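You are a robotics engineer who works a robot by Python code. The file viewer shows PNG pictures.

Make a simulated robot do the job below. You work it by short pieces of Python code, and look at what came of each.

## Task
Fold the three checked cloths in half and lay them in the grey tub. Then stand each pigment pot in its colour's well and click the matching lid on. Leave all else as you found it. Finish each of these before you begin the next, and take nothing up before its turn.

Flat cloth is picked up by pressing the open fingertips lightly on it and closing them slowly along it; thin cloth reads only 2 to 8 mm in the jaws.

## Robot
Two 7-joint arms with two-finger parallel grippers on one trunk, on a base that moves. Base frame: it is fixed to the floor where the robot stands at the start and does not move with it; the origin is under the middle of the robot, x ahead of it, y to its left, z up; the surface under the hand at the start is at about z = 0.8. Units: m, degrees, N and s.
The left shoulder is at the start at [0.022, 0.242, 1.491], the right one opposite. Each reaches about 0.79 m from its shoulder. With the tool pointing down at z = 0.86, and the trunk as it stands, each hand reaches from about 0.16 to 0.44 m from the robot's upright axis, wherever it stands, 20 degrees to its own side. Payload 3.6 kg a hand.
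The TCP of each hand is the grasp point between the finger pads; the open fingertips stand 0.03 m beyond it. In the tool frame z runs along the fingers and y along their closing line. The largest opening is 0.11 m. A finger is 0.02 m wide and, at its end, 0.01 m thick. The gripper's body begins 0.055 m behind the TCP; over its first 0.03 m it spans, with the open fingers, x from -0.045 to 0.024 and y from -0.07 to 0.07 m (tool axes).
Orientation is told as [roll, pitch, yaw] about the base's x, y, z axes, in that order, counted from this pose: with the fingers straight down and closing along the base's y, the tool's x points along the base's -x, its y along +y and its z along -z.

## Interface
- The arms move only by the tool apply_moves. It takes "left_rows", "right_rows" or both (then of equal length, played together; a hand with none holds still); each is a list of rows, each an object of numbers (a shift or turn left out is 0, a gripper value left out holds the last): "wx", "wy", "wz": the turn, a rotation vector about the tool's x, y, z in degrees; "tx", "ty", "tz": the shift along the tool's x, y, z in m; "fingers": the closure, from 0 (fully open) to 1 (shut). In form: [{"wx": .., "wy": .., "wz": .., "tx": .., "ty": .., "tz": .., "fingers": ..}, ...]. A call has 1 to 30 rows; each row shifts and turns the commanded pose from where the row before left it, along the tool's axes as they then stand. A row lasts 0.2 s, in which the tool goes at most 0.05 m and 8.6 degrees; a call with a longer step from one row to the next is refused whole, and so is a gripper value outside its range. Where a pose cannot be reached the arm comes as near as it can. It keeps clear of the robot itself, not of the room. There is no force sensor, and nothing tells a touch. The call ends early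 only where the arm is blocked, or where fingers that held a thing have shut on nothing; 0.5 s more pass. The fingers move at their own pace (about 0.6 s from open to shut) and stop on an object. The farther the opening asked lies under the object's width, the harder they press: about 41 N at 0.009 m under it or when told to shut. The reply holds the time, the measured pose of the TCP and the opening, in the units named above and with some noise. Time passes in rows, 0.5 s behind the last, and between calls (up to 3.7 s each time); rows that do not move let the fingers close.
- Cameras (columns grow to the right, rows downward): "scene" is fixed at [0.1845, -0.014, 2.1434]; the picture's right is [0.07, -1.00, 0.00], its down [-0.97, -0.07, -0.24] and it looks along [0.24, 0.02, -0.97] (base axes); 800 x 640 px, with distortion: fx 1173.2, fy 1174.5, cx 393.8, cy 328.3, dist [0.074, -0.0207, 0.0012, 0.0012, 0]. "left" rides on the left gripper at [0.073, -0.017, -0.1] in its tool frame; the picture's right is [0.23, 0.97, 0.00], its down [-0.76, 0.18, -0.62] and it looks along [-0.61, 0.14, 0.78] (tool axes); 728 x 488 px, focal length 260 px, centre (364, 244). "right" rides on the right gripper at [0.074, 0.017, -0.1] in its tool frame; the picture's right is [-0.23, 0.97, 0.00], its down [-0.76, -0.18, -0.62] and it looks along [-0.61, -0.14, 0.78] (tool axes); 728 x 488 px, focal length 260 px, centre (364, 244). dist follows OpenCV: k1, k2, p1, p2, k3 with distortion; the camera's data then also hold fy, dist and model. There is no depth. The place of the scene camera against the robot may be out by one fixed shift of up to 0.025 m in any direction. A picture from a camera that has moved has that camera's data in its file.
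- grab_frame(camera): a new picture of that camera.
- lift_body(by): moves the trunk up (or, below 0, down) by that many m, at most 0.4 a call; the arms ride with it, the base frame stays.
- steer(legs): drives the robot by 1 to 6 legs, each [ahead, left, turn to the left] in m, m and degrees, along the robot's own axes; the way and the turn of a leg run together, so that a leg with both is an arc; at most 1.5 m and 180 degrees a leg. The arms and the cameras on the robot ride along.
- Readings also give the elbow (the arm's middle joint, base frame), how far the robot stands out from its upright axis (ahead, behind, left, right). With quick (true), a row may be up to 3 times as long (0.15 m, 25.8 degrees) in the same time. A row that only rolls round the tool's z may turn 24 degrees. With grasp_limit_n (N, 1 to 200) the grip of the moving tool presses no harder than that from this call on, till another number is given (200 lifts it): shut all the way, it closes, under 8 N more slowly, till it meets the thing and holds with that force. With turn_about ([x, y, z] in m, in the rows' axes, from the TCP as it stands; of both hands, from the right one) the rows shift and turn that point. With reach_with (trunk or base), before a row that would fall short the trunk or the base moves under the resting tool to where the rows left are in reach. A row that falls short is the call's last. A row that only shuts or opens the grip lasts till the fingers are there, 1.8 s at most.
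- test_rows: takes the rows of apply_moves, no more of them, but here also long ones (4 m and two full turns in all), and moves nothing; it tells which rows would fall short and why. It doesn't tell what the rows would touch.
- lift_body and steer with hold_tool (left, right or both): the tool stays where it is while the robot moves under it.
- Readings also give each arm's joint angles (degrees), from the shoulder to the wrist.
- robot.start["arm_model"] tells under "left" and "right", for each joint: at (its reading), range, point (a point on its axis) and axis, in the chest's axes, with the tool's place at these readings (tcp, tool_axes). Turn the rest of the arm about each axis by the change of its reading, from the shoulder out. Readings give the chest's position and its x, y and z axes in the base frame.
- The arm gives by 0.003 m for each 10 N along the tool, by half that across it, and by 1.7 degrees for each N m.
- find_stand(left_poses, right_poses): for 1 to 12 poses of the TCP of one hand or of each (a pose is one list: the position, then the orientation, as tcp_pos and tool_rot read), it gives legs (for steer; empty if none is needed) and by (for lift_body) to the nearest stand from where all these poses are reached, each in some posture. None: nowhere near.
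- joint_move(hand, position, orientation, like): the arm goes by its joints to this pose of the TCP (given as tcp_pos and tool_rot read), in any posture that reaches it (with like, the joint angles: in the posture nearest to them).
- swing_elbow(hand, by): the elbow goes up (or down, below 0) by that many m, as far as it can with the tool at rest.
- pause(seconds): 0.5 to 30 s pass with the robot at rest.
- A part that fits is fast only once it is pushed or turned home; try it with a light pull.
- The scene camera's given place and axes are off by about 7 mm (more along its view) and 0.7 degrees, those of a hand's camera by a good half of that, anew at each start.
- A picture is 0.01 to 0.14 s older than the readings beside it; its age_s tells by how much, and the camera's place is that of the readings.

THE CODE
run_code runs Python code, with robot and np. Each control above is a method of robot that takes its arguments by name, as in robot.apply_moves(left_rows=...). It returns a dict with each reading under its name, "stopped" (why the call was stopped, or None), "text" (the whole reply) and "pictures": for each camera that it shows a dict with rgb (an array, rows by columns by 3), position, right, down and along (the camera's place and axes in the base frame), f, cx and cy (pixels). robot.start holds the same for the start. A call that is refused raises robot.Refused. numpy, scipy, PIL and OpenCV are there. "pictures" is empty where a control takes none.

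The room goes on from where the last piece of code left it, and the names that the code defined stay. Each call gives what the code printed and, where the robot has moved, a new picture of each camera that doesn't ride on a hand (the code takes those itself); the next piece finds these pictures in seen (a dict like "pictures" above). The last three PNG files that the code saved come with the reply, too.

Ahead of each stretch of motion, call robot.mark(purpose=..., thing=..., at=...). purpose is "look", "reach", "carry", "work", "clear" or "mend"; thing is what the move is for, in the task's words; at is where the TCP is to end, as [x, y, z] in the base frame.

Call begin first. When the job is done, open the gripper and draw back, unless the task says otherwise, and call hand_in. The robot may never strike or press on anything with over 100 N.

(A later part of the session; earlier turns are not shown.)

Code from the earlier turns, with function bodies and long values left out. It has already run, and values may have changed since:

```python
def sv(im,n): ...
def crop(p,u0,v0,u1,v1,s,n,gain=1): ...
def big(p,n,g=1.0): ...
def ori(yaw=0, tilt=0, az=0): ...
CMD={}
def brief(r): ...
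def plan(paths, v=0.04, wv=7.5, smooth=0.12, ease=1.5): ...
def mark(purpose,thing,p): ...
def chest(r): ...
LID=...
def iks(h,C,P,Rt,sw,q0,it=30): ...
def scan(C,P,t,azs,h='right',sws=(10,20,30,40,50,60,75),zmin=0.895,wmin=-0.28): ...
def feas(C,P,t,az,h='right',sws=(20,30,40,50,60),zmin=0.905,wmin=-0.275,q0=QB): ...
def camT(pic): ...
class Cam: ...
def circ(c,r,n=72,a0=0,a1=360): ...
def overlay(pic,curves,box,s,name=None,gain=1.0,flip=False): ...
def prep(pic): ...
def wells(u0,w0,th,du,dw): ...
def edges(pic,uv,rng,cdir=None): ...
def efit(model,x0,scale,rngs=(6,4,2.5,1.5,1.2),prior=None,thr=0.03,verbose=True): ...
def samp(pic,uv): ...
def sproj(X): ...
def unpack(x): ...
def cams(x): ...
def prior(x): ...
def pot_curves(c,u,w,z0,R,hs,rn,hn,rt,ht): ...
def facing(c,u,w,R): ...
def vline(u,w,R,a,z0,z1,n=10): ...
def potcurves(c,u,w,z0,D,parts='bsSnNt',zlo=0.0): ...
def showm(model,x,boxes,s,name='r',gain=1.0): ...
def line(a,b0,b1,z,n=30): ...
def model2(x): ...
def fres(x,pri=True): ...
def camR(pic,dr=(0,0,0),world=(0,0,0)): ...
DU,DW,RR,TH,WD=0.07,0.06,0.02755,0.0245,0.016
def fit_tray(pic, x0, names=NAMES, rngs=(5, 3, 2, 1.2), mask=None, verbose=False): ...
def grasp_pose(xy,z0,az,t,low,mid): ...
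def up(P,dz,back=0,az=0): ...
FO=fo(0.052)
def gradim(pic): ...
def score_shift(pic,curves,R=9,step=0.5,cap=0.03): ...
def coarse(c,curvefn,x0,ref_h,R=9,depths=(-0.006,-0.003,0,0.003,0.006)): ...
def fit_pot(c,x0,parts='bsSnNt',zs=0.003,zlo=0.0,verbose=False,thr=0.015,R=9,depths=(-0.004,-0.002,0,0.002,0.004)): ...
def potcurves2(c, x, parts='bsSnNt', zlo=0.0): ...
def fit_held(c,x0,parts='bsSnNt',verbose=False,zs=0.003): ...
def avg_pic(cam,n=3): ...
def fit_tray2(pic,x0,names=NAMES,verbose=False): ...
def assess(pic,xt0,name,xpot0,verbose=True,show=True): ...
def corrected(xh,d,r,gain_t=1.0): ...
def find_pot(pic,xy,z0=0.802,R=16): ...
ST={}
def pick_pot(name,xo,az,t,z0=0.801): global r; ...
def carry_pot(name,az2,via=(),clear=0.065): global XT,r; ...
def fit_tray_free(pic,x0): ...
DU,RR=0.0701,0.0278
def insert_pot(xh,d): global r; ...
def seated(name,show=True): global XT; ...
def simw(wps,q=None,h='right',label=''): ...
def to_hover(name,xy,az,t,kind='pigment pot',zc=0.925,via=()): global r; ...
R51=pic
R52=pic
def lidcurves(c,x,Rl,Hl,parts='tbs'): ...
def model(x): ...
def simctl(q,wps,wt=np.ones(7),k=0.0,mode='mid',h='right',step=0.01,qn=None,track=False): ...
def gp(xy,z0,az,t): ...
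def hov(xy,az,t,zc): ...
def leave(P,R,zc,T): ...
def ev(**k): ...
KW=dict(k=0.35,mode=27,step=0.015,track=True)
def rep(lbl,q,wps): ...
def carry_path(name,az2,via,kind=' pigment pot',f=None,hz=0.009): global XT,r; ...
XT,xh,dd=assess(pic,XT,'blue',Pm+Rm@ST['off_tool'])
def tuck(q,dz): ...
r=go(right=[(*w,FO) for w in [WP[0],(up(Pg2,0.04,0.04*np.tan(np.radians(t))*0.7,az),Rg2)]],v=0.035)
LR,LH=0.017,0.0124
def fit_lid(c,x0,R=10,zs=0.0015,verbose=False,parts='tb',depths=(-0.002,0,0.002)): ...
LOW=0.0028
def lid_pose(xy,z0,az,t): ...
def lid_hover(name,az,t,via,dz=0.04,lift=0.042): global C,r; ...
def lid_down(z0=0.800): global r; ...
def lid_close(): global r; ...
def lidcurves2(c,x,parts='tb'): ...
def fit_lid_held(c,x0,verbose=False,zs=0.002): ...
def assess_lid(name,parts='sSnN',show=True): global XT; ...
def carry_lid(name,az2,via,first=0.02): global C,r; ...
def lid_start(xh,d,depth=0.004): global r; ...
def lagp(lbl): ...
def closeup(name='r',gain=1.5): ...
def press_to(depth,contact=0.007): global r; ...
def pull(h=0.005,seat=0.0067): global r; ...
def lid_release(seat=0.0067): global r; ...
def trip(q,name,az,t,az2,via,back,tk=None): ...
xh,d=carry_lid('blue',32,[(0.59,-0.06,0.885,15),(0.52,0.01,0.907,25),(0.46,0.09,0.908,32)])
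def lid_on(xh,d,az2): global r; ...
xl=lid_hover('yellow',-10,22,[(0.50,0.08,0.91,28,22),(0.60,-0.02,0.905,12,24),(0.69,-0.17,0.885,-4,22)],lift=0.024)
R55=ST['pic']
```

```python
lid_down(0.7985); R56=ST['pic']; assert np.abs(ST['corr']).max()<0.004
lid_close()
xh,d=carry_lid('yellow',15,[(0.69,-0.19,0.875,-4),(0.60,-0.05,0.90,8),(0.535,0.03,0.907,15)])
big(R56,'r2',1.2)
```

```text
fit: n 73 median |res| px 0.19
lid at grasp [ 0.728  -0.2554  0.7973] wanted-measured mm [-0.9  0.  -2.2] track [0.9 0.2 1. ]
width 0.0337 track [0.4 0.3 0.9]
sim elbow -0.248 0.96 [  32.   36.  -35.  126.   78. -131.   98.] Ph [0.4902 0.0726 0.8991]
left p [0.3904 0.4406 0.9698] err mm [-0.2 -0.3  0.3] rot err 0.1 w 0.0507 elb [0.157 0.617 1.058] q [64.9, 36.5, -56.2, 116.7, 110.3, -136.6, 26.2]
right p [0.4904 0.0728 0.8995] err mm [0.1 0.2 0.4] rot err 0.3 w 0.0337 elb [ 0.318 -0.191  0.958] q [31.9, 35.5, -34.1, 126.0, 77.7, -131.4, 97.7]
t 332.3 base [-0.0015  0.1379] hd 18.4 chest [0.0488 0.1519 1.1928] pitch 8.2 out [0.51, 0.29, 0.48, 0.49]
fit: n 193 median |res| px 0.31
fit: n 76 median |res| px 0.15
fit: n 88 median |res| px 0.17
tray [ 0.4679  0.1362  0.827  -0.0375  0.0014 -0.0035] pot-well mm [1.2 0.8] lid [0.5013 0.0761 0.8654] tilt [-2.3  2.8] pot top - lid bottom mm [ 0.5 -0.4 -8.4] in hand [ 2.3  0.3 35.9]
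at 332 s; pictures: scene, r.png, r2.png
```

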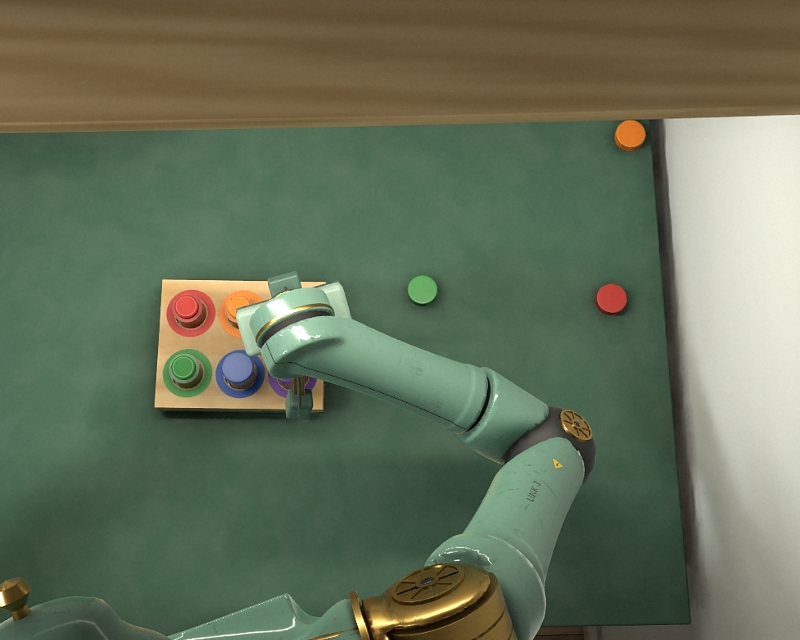

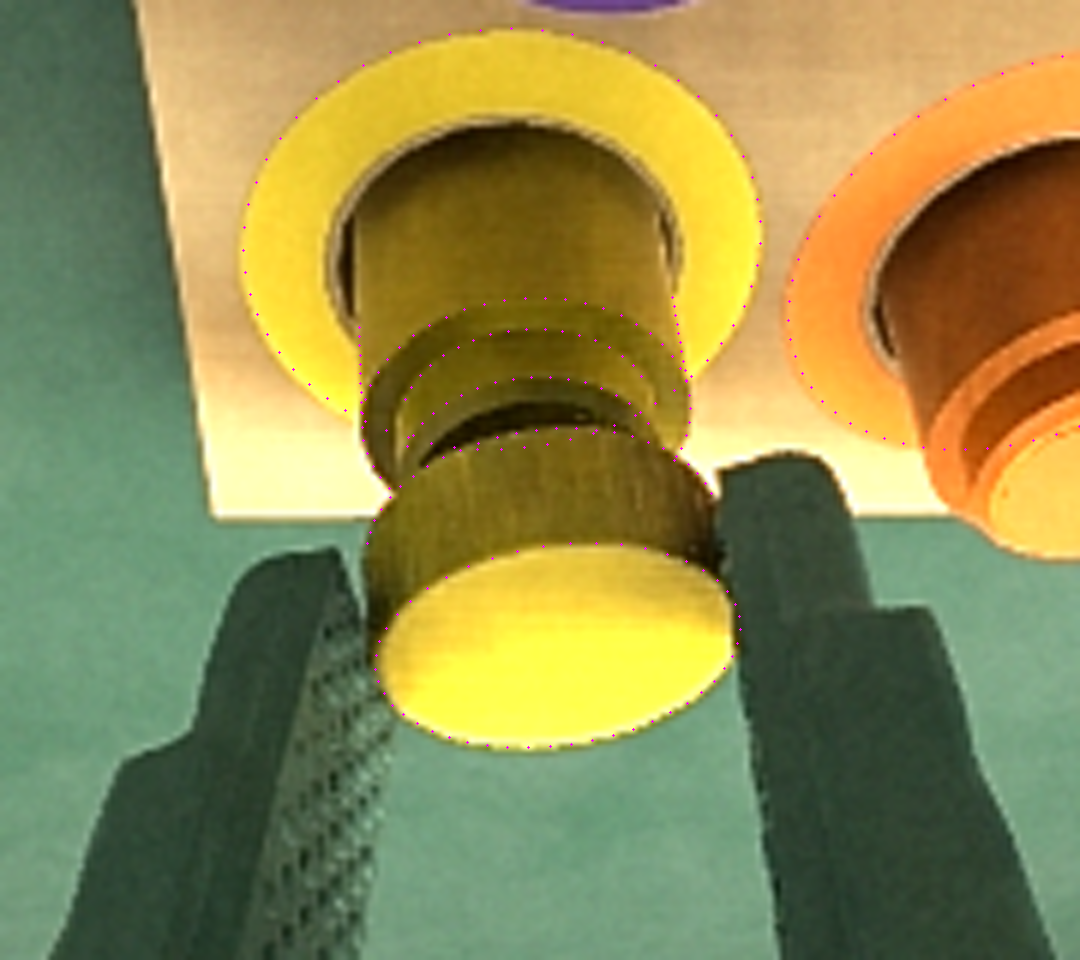

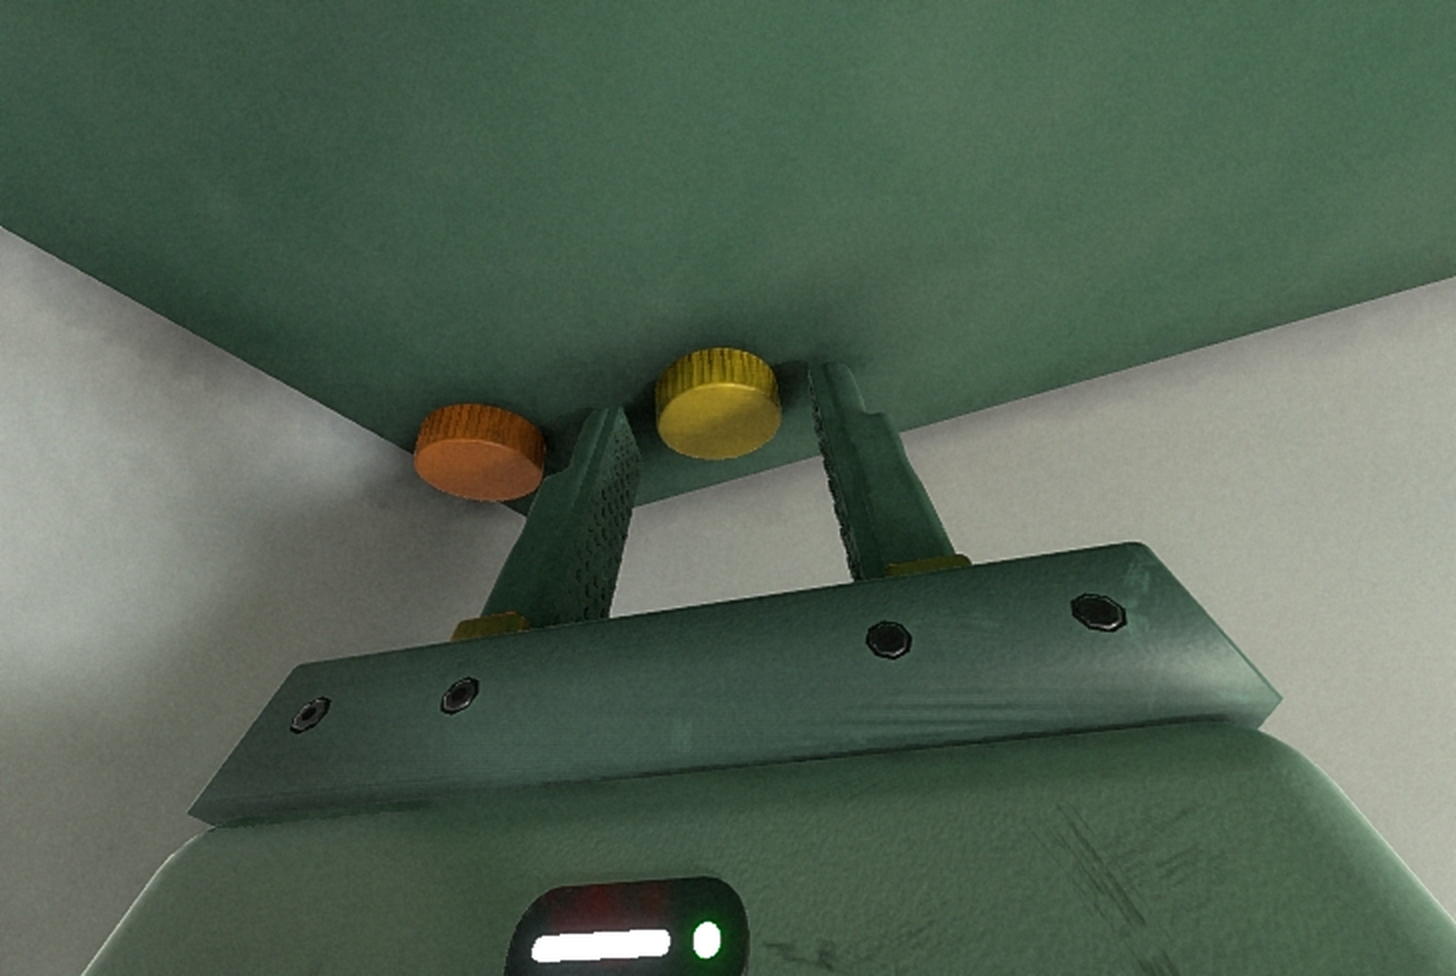

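```python
import inspect
xh,d=assess_lid('yellow')
print(LOW,LH,FO,KW)
```

```text
fit: n 190 median |res| px 0.32
fit: n 76 median |res| px 0.16
fit: n 88 median |res| px 0.17
tray [ 0.4678  0.1362  0.8269 -0.0377  0.001  -0.0029] pot-well mm [1.3 0.8] lid [0.5013 0.0761 0.8653] tilt [-2.3  2.8] pot top - lid bottom mm [ 0.5 -0.4 -8.4] in hand [ 2.4  0.3 35.9]
0.0028 0.0124 0.5272727272727273 {'k': 0.35, 'mode': 27, 'step': 0.015, 'track': True}
at 332 s; pictures: r.png
```

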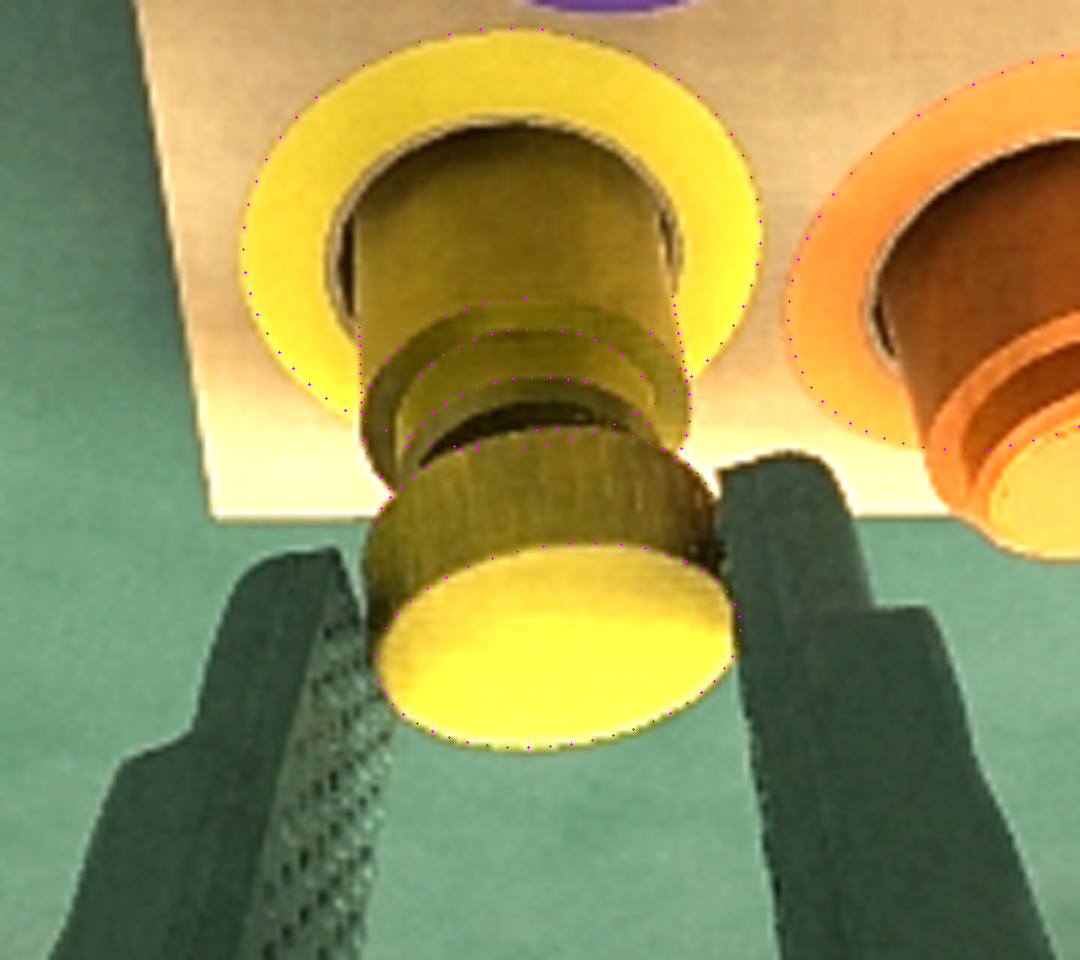

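```python
def detilt(xh,d):
    xh=xh.copy(); d=d.copy(); d[:2]-=0.6*LH*np.array([xh[4],-xh[3]]); xh[3:]=0; return xh,d
xh2,d2=detilt(xh,d); print(d2*1000)
ok=lid_on(xh2,d2,15); print(ok)
```

```text
[ 0.1533 -0.6516 -8.3941]
half on: lag mm [0.4 0.2 0.4] depth 3.6 rot err 0.3 width 0.0337
press 16: lag mm [-2.4 -0.3 10. ] depth 6.5 rot err 1.3 width 0.0337
pull: lag mm [ 0.3  0.1 -0.2] depth 0.9 rot err 0.2 width 0.0337
True
at 335 s; pictures: scene, r.png
```

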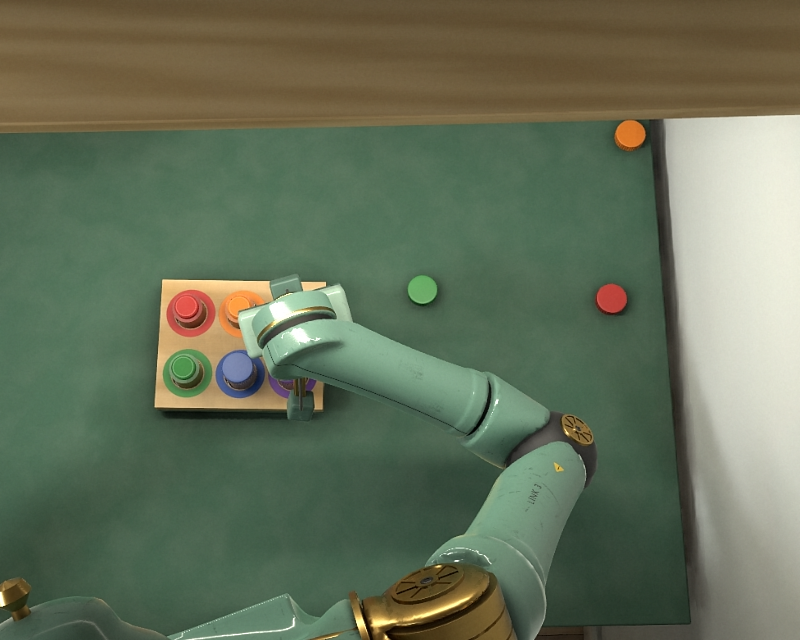

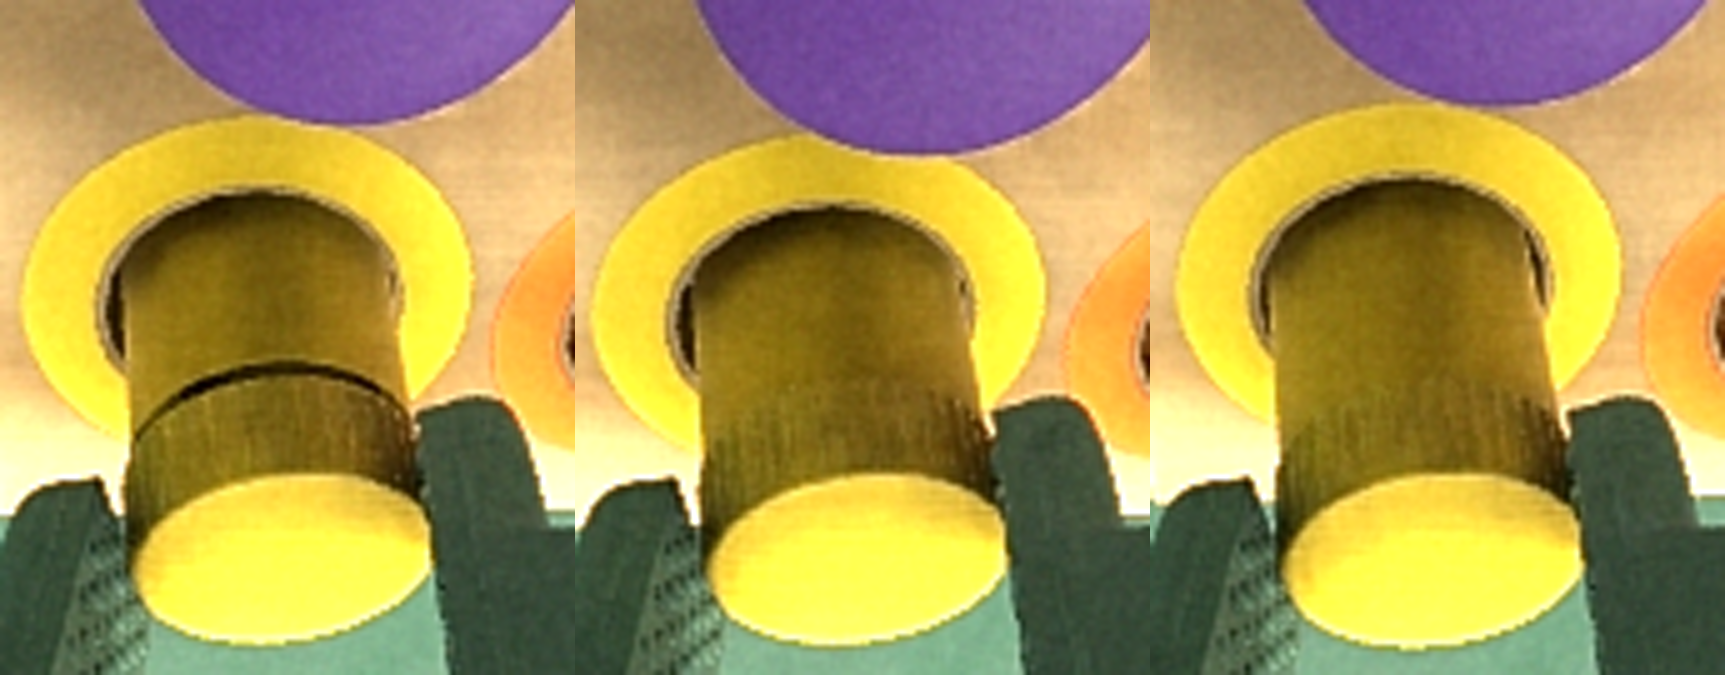

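```python
lid_release(ST['seat']); p=closeup(); brief(r)
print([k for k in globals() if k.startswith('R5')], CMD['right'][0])
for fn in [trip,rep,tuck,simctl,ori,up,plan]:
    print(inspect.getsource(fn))
```

```text
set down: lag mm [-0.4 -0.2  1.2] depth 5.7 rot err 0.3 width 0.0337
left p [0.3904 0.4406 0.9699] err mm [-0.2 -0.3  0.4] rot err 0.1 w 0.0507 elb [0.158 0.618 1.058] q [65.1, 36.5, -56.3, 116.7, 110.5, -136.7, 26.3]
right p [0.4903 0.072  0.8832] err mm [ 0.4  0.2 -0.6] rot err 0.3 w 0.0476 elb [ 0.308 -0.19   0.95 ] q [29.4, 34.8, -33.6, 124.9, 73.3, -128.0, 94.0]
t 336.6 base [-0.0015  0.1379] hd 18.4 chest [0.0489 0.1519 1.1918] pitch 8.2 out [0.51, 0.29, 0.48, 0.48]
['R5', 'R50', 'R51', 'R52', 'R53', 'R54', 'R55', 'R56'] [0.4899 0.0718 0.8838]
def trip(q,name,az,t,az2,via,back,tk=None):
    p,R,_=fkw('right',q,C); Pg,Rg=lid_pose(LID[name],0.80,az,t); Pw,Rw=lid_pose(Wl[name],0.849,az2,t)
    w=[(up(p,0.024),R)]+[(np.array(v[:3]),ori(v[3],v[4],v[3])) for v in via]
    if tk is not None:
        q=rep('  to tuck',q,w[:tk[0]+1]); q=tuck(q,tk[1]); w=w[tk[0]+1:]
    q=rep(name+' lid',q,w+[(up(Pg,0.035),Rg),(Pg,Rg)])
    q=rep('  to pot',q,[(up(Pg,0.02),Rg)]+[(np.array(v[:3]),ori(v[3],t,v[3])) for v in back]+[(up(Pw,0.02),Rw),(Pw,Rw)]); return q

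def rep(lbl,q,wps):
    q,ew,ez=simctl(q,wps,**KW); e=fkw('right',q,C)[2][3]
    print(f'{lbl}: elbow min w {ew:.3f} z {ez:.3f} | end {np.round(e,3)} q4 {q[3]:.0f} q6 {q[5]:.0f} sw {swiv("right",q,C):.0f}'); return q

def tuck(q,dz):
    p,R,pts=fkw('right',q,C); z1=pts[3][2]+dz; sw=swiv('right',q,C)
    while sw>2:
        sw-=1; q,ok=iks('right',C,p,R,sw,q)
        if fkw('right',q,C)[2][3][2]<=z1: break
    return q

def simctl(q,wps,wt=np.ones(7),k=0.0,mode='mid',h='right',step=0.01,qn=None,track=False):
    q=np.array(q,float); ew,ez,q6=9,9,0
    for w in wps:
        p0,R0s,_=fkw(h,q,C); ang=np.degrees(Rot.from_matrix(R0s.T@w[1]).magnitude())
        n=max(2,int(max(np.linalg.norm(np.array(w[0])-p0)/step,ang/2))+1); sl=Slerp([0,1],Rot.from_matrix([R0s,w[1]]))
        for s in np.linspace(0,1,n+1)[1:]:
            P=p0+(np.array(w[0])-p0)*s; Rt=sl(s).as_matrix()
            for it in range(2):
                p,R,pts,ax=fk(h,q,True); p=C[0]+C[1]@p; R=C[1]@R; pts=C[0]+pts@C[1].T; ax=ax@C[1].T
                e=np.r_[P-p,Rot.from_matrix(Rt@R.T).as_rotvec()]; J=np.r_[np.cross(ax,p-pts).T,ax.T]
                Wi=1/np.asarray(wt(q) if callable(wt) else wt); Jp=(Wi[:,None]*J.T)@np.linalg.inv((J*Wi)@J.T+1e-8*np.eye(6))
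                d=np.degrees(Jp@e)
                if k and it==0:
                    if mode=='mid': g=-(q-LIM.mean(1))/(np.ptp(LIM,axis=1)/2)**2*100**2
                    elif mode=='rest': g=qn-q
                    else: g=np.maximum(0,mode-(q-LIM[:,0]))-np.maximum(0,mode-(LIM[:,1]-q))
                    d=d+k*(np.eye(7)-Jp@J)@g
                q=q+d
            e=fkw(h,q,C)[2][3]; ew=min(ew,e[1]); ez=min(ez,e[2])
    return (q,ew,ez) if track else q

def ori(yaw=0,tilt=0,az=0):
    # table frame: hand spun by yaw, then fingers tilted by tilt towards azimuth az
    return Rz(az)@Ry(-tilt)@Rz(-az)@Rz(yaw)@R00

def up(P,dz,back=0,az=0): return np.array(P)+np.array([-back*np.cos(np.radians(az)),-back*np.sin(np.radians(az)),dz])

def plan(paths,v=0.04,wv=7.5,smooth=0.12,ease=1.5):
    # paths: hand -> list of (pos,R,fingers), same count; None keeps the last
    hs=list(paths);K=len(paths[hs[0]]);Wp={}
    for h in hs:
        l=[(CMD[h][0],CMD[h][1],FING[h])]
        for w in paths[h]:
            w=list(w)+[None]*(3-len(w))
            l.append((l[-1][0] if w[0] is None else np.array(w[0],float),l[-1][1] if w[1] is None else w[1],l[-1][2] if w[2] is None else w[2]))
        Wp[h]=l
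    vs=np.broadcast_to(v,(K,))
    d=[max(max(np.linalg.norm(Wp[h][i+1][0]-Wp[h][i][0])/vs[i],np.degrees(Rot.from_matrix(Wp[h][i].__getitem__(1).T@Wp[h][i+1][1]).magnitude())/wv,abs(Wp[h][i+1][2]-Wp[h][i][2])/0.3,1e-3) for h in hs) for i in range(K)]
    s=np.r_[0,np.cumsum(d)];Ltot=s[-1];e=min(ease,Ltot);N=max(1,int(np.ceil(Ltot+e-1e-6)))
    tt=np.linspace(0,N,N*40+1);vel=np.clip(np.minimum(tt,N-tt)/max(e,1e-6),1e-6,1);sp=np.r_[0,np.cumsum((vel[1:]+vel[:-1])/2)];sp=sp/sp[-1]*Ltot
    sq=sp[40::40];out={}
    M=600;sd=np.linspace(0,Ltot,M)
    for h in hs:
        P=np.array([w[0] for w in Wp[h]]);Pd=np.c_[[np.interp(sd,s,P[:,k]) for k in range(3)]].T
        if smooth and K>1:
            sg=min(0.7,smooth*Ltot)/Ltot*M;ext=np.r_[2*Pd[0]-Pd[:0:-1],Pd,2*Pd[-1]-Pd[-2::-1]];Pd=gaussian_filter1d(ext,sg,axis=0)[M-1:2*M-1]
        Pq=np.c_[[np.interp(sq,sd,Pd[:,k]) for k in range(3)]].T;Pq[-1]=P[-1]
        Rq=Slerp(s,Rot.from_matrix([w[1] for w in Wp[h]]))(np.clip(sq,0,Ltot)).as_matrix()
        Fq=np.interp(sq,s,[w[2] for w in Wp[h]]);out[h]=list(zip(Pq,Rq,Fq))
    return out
at 337 s; pictures: scene, r.png
```

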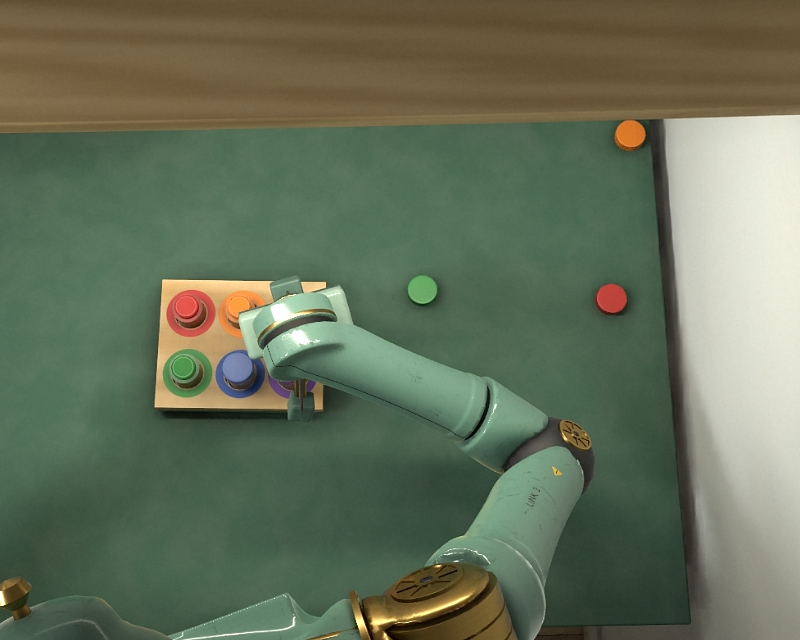

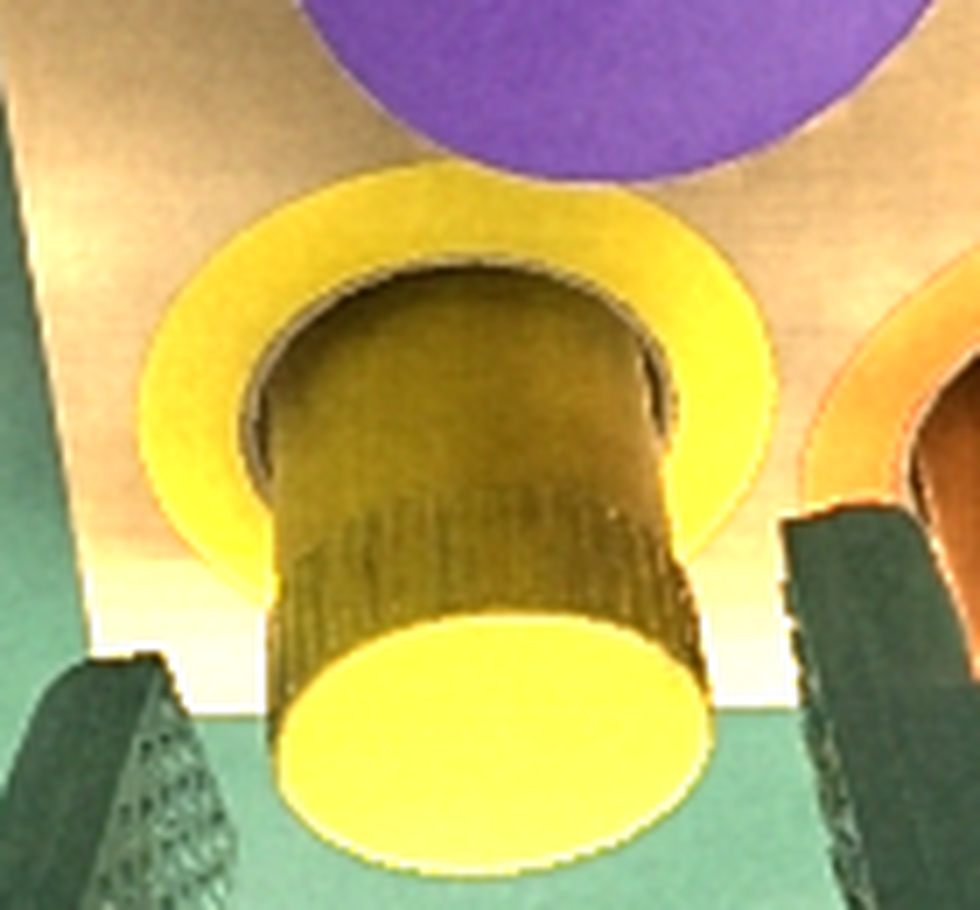

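```python
for k in ['R51','R52','R55','R56']:
    p=globals()[k]; c=camR(p); print(k, np.round(c.p,3) if hasattr(c,'p') else [a for a in dir(c) if not a.startswith('_')])
big(R55,'a',1.3); big(R56,'b',1.3); big(R52,'c',1.3)
```

```text
R51 [ 0.578 -0.113  0.997]
R52 [ 0.504 -0.015  1.003]
R55 [ 0.609 -0.216  0.94 ]
R56 [ 0.619 -0.217  0.898]
at 337 s; pictures: a.png, b.png, c.png
```

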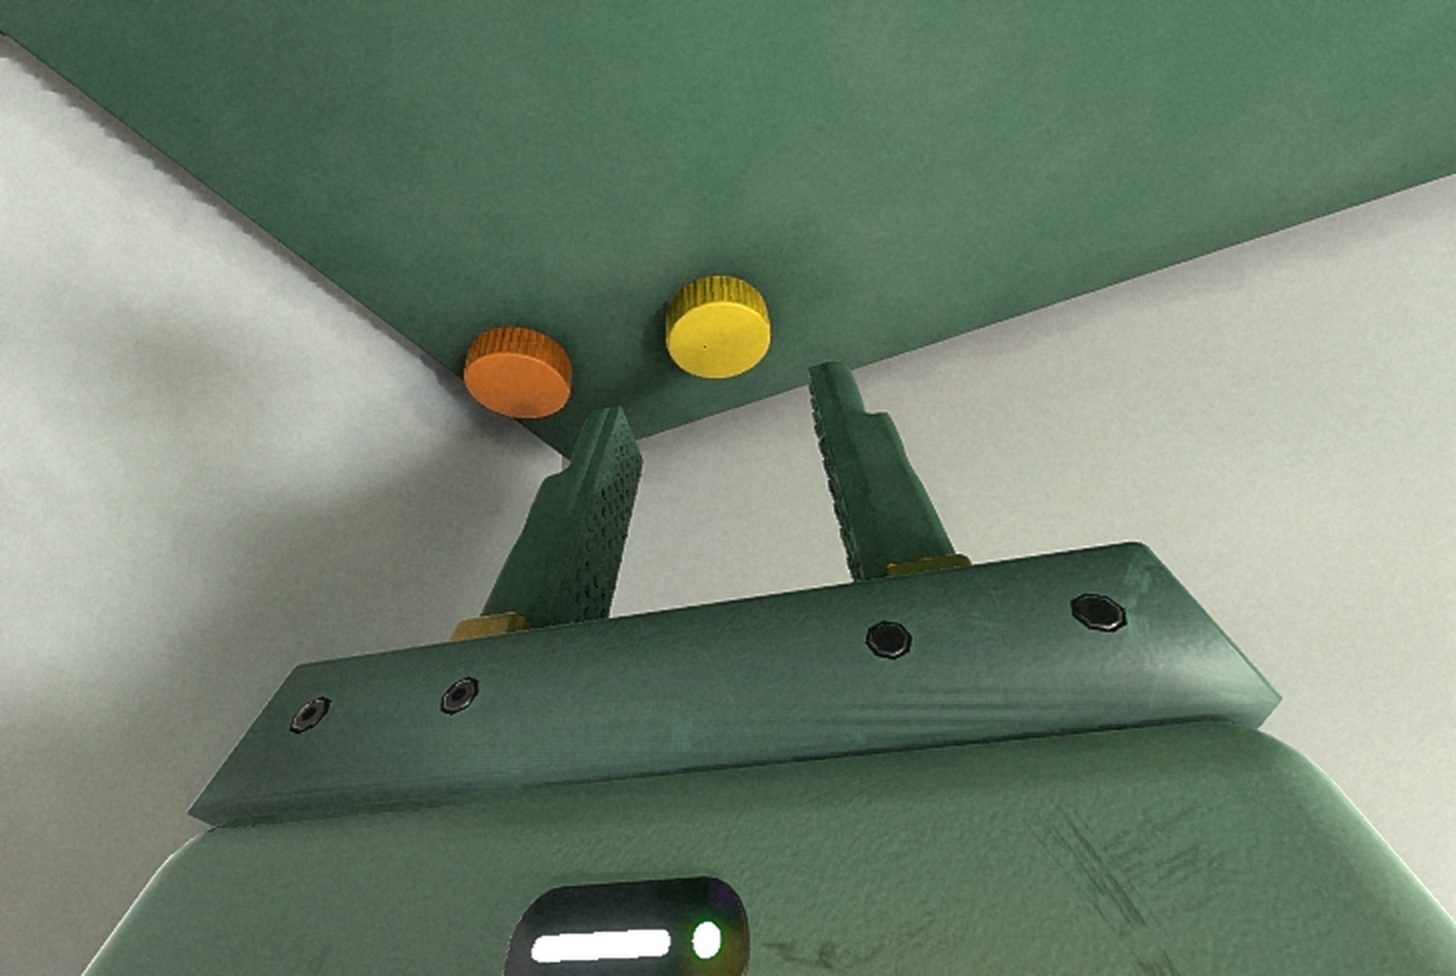

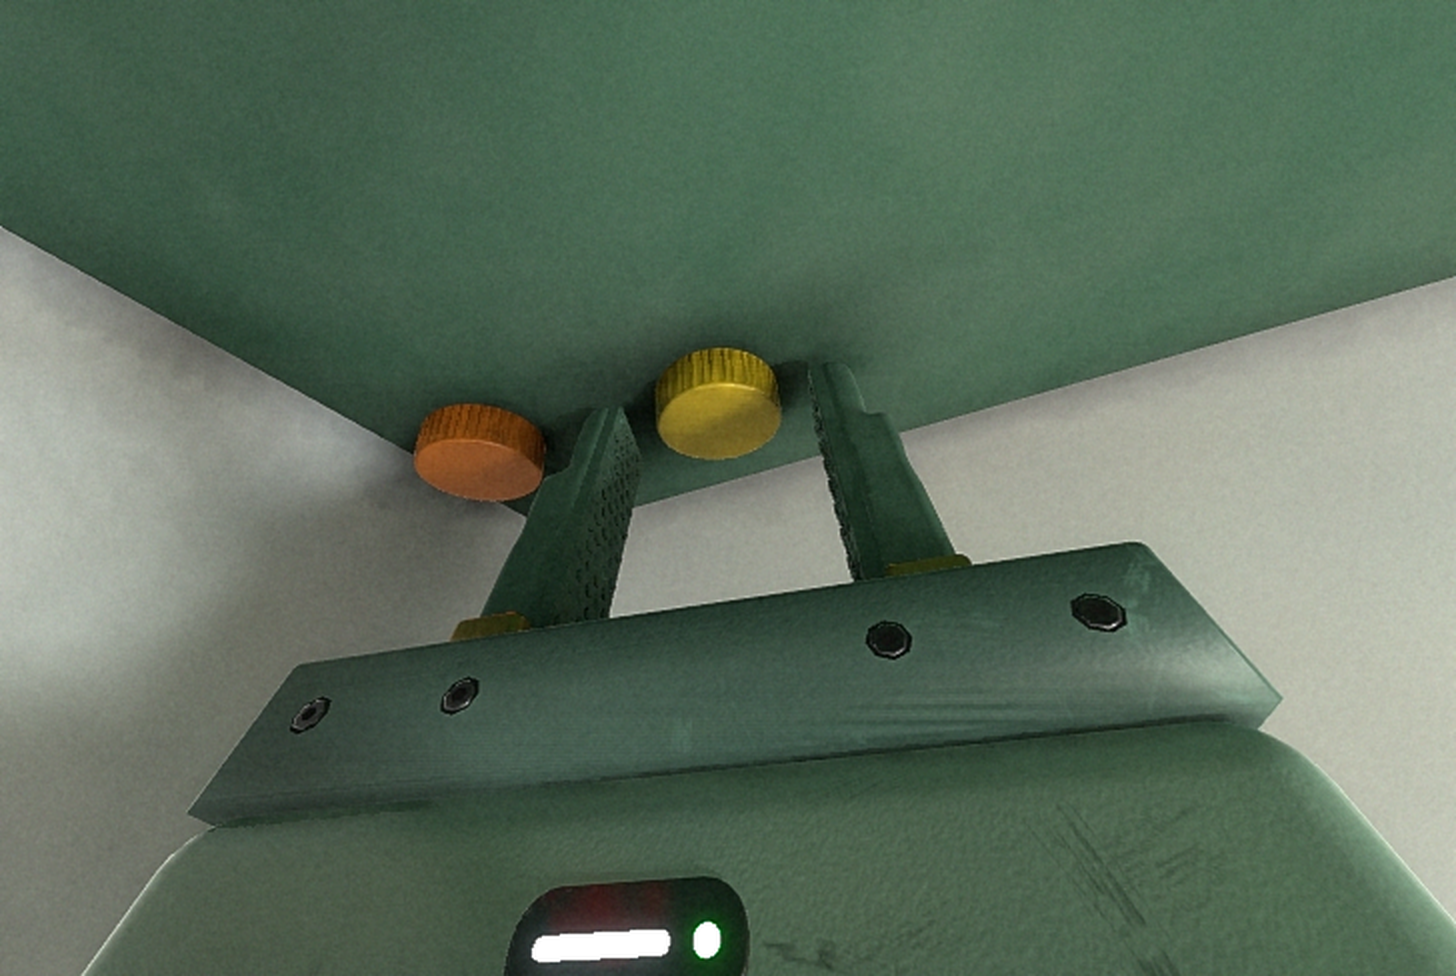

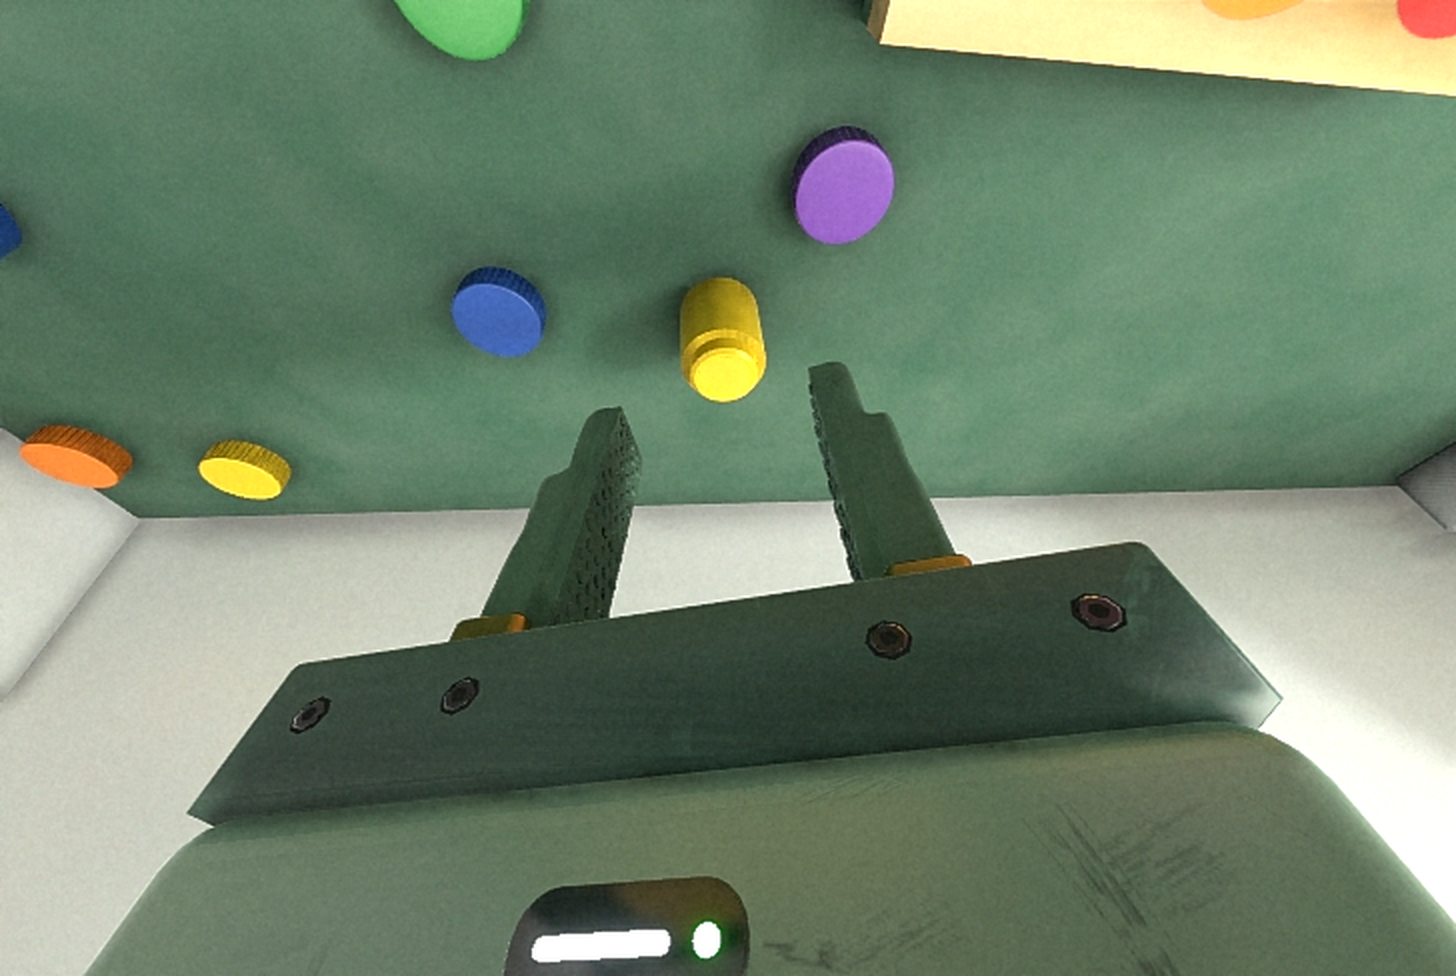

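```python
crop(R55,220,160,340,280,8,'a',1.4); big(R51,'b',1.2); crop(R52,0,200,130,360,7,'c',1.2)
```

```text
at 337 s; pictures: a.png, b.png, c.png
```

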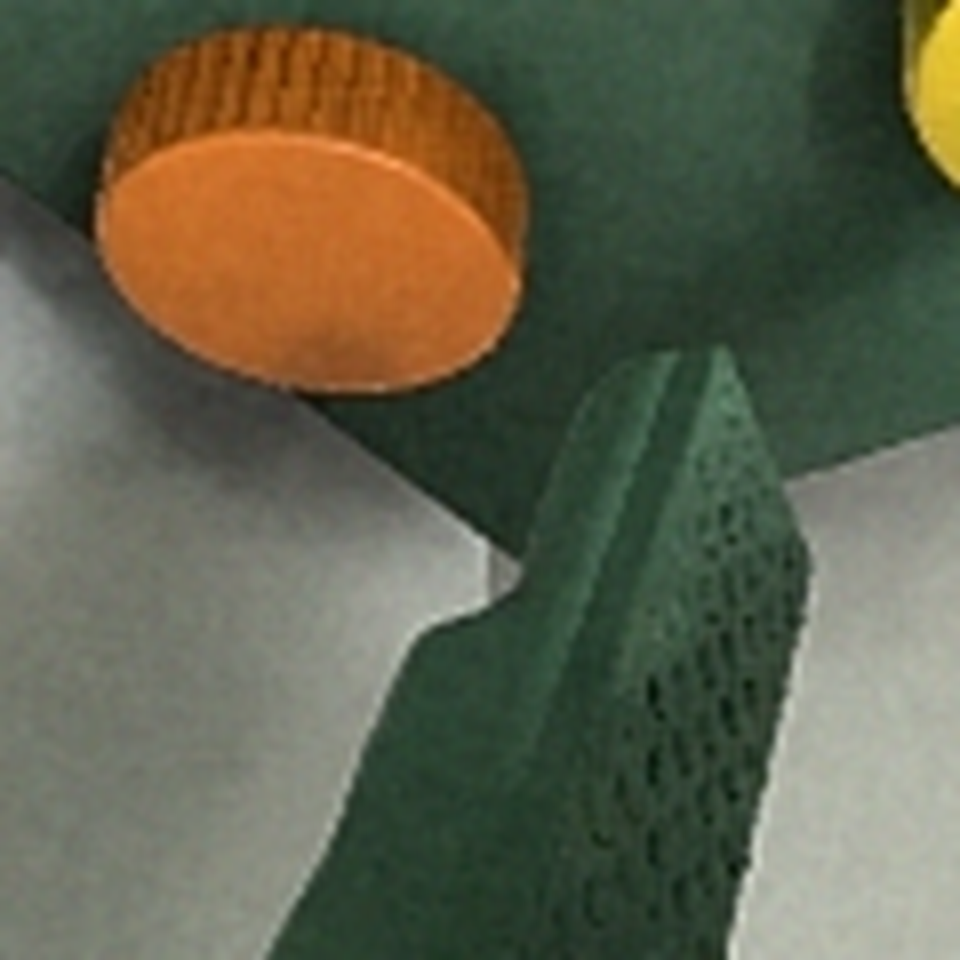

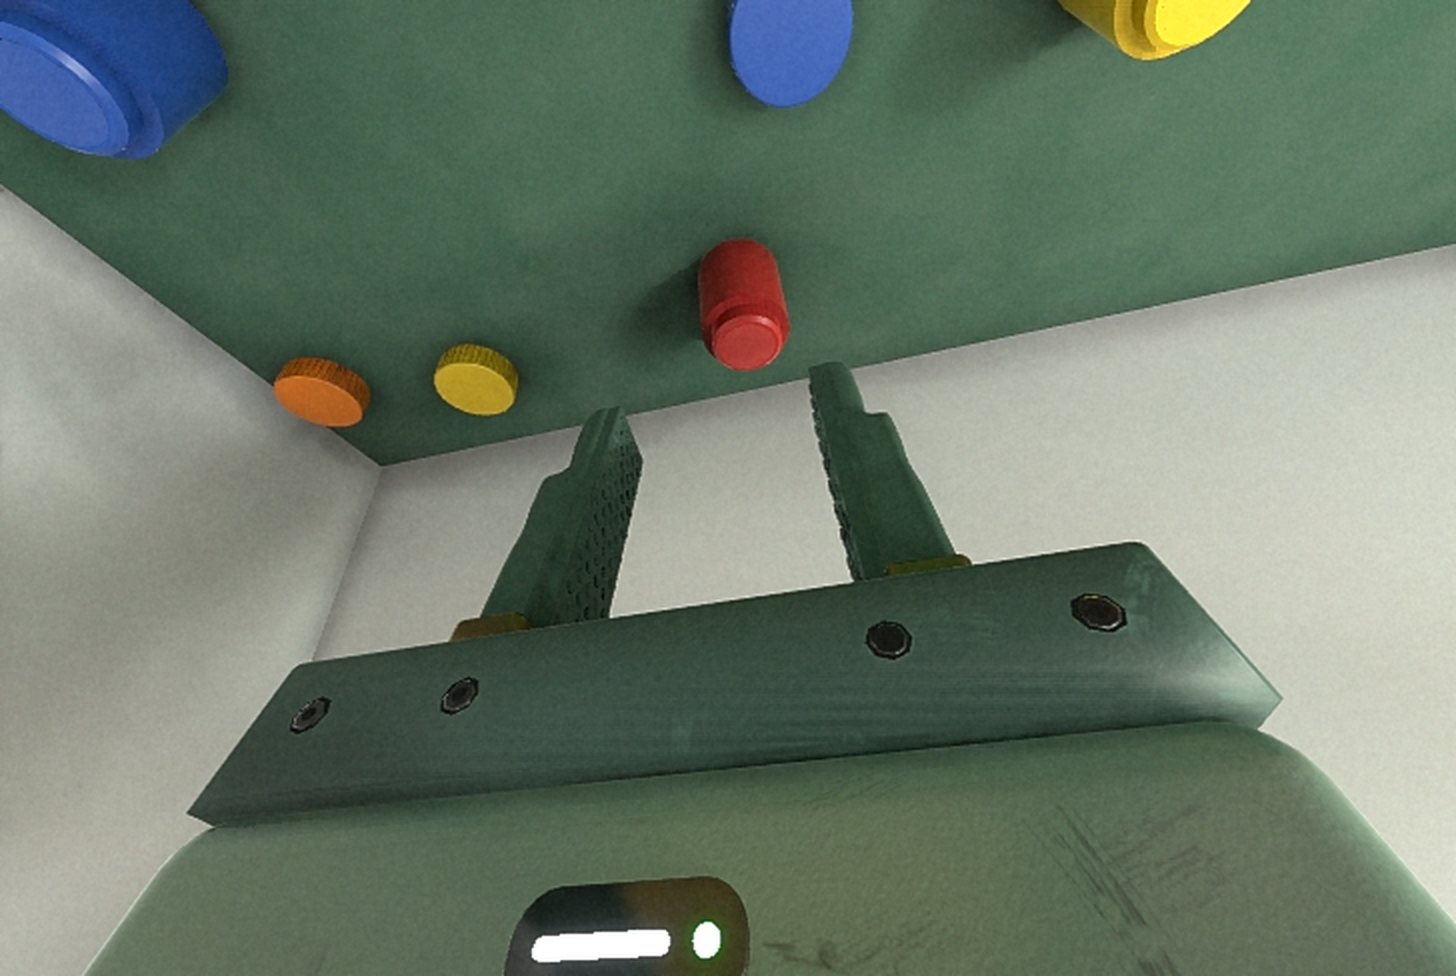

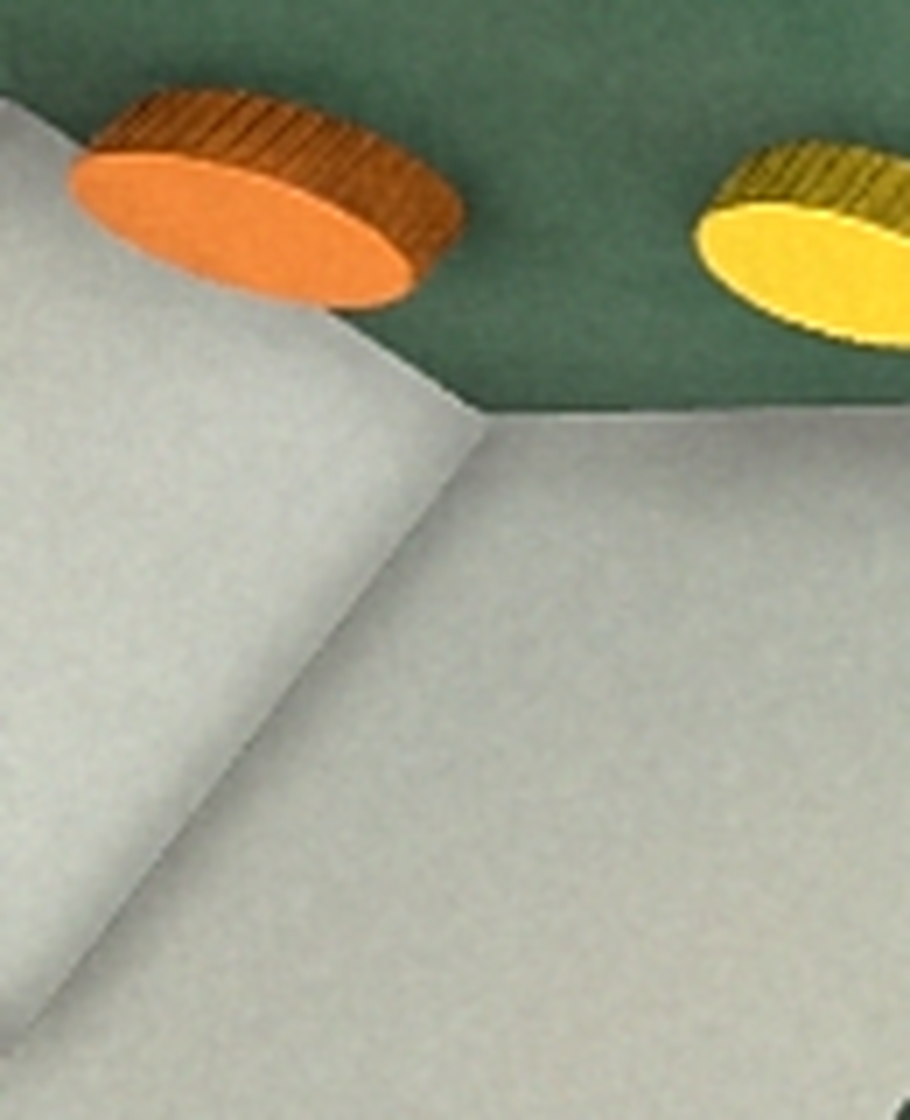

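```python
obs={'R55':[(280.6,230.7)],'R51':[(190.0,234.5),(157.7,328.5)],'R52':[(69.0,259.6),(4.5,345.5)]}
A=[];b=[]
for k,l in obs.items():
    c=camR(globals()[k])
    xl,_=fit_lid(c,[0.716,-0.327,0.799],R=10,zs=0.001)
    print(k,'lid',np.round(xl,4))
    for uv in l:
        dd=c.ray(np.array(uv)); dd=np.array(dd).reshape(-1)[-3:]; n=np.array([-dd[1],dd[0]]); n/=np.linalg.norm(n)
        A.append(n); b.append(n@c.p[:2]); print('  az',np.degrees(np.arctan2(dd[1],dd[0])).round(2), 'from',c.p[:2].round(4))
A=np.array(A);b=np.array(b);x=np.linalg.lstsq(A,b,rcond=None)[0];print('wall corner',x,(A@x-b)*1000)
c=camR(R55)
for uv in [(0,16),(220,181.8),(280.6,227.5),(284.5,230.5),(319,219.8),(727,86.5)]: print(uv,np.round(c.hit(np.array(uv),0.7985),4))
c=camR(R51); print(np.round(c.hit(np.array((190.7,232.2)),0.7985),4)); c=camR(R52); print(np.round(c.hit(np.array((68.5,258.6)),0.7985),4))
```

```text
R55 lid [ 0.7152 -0.3277  0.7989]
  az -39.89 from [ 0.6085 -0.2164]
R51 lid [ 0.7167 -0.328   0.7993]
  az -49.92 from [ 0.5782 -0.1131]
  az -49.39 from [ 0.5782 -0.1131]
R52 lid [ 0.7183 -0.3284  0.7996]
  az -50.62 from [ 0.5041 -0.0148]
  az -50.41 from [ 0.5041 -0.0148]
wall corner [ 0.8061 -0.3814] [ 0.1041  1.5865 -1.6494  0.875  -0.9146]
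(0, 16) [ 0.5994 -0.3563  0.7985]
(220, 181.8) [ 0.7037 -0.3542  0.7985]
(280.6, 227.5) [ 0.7714 -0.3528  0.7985]
(284.5, 230.5) [ 0.7772 -0.3528  0.7985]
(319, 219.8) [ 0.7776 -0.3155  0.7985]
(727, 86.5) [ 0.7748 -0.034   0.7985]
[ 0.779  -0.3519  0.7985]
[ 0.7817 -0.3545  0.7985]
at 337 s; pictures: none, as the robot has not moved
```

```python
LID['orange']=(0.7155,-0.3278)
pts=np.array([[x,y,z] for x in(-0.024,0.024) for y in(-0.07,0.07) for z in(-0.055,-0.085)]+[[-0.045,y,z] for y in(-0.018,0.018) for z in(-0.055,-0.085)]+[[x,y,z] for x in(-0.01,0.01) for y in(-0.036,0.036) for z in(0.03,0.0)]+[[x,y,-0.05] for x in(-0.012,0.012) for y in(-0.046,0.046)])
for t in (26,30,34):
    for az in (-45,-50,-56,-62):
        P,R=lid_pose(LID['orange'],0.7985,az,t); Q=P+pts@R.T
        print(t,az,'min w',Q[:,1].min().round(4),'max u',Q[:,0].max().round(4))
C=chest(r); q0=np.array(r['right_joint angles']); Wl=wells(XT[0],XT[1],XT[3],DU,DW)
for az,t in[(-56,30),(-56,34),(-52,32)]:
    q=trip(q0,'orange',az,t,0,[(0.58,0.02,0.908,10,26),(0.67,-0.16,0.89,-25,t)],[(0.68,-0.24,0.87,-45),(0.62,-0.08,0.895,-20),(0.54,0.05,0.915,0)]); print(np.round(q))
```

```text
26 -45 min w -0.3667 max u 0.7544
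26 -50 min w -0.3613 max u 0.7595
26 -56 min w -0.3559 max u 0.7651
26 -62 min w -0.3532 max u 0.7702
30 -45 min w -0.3622 max u 0.7499
30 -50 min w -0.3579 max u 0.7554
30 -56 min w -0.3554 max u 0.7616
30 -62 min w -0.3527 max u 0.7673
34 -45 min w -0.3592 max u 0.7469
34 -50 min w -0.3573 max u 0.7514
34 -56 min w -0.3549 max u 0.7581
34 -62 min w -0.3521 max u 0.7644
orange lid: elbow min w -0.239 z 0.954 | end [ 0.367 -0.219  1.026] q4 49 q6 -86 sw 47
  to pot: elbow min w -0.237 z 0.918 | end [ 0.301 -0.109  0.921] q4 119 q6 -139 sw 32
[  31.   19.  -41.  119.   57. -139.  113.]
orange lid: elbow min w -0.242 z 0.954 | end [ 0.359 -0.221  1.017] q4 53 q6 -86 sw 48
  to pot: elbow min w -0.238 z 0.909 | end [ 0.285 -0.107  0.912] q4 121 q6 -135 sw 29
[  28.   18.  -40.  121.   48. -135.  108.]
orange lid: elbow min w -0.243 z 0.954 | end [ 0.356 -0.227  1.019] q4 54 q6 -85 sw 48
  to pot: elbow min w -0.237 z 0.912 | end [ 0.291 -0.107  0.915] q4 120 q6 -137 sw 30
[  29.   18.  -40.  120.   52. -137.  110.]
at 337 s; pictures: none, as the robot has not moved
```

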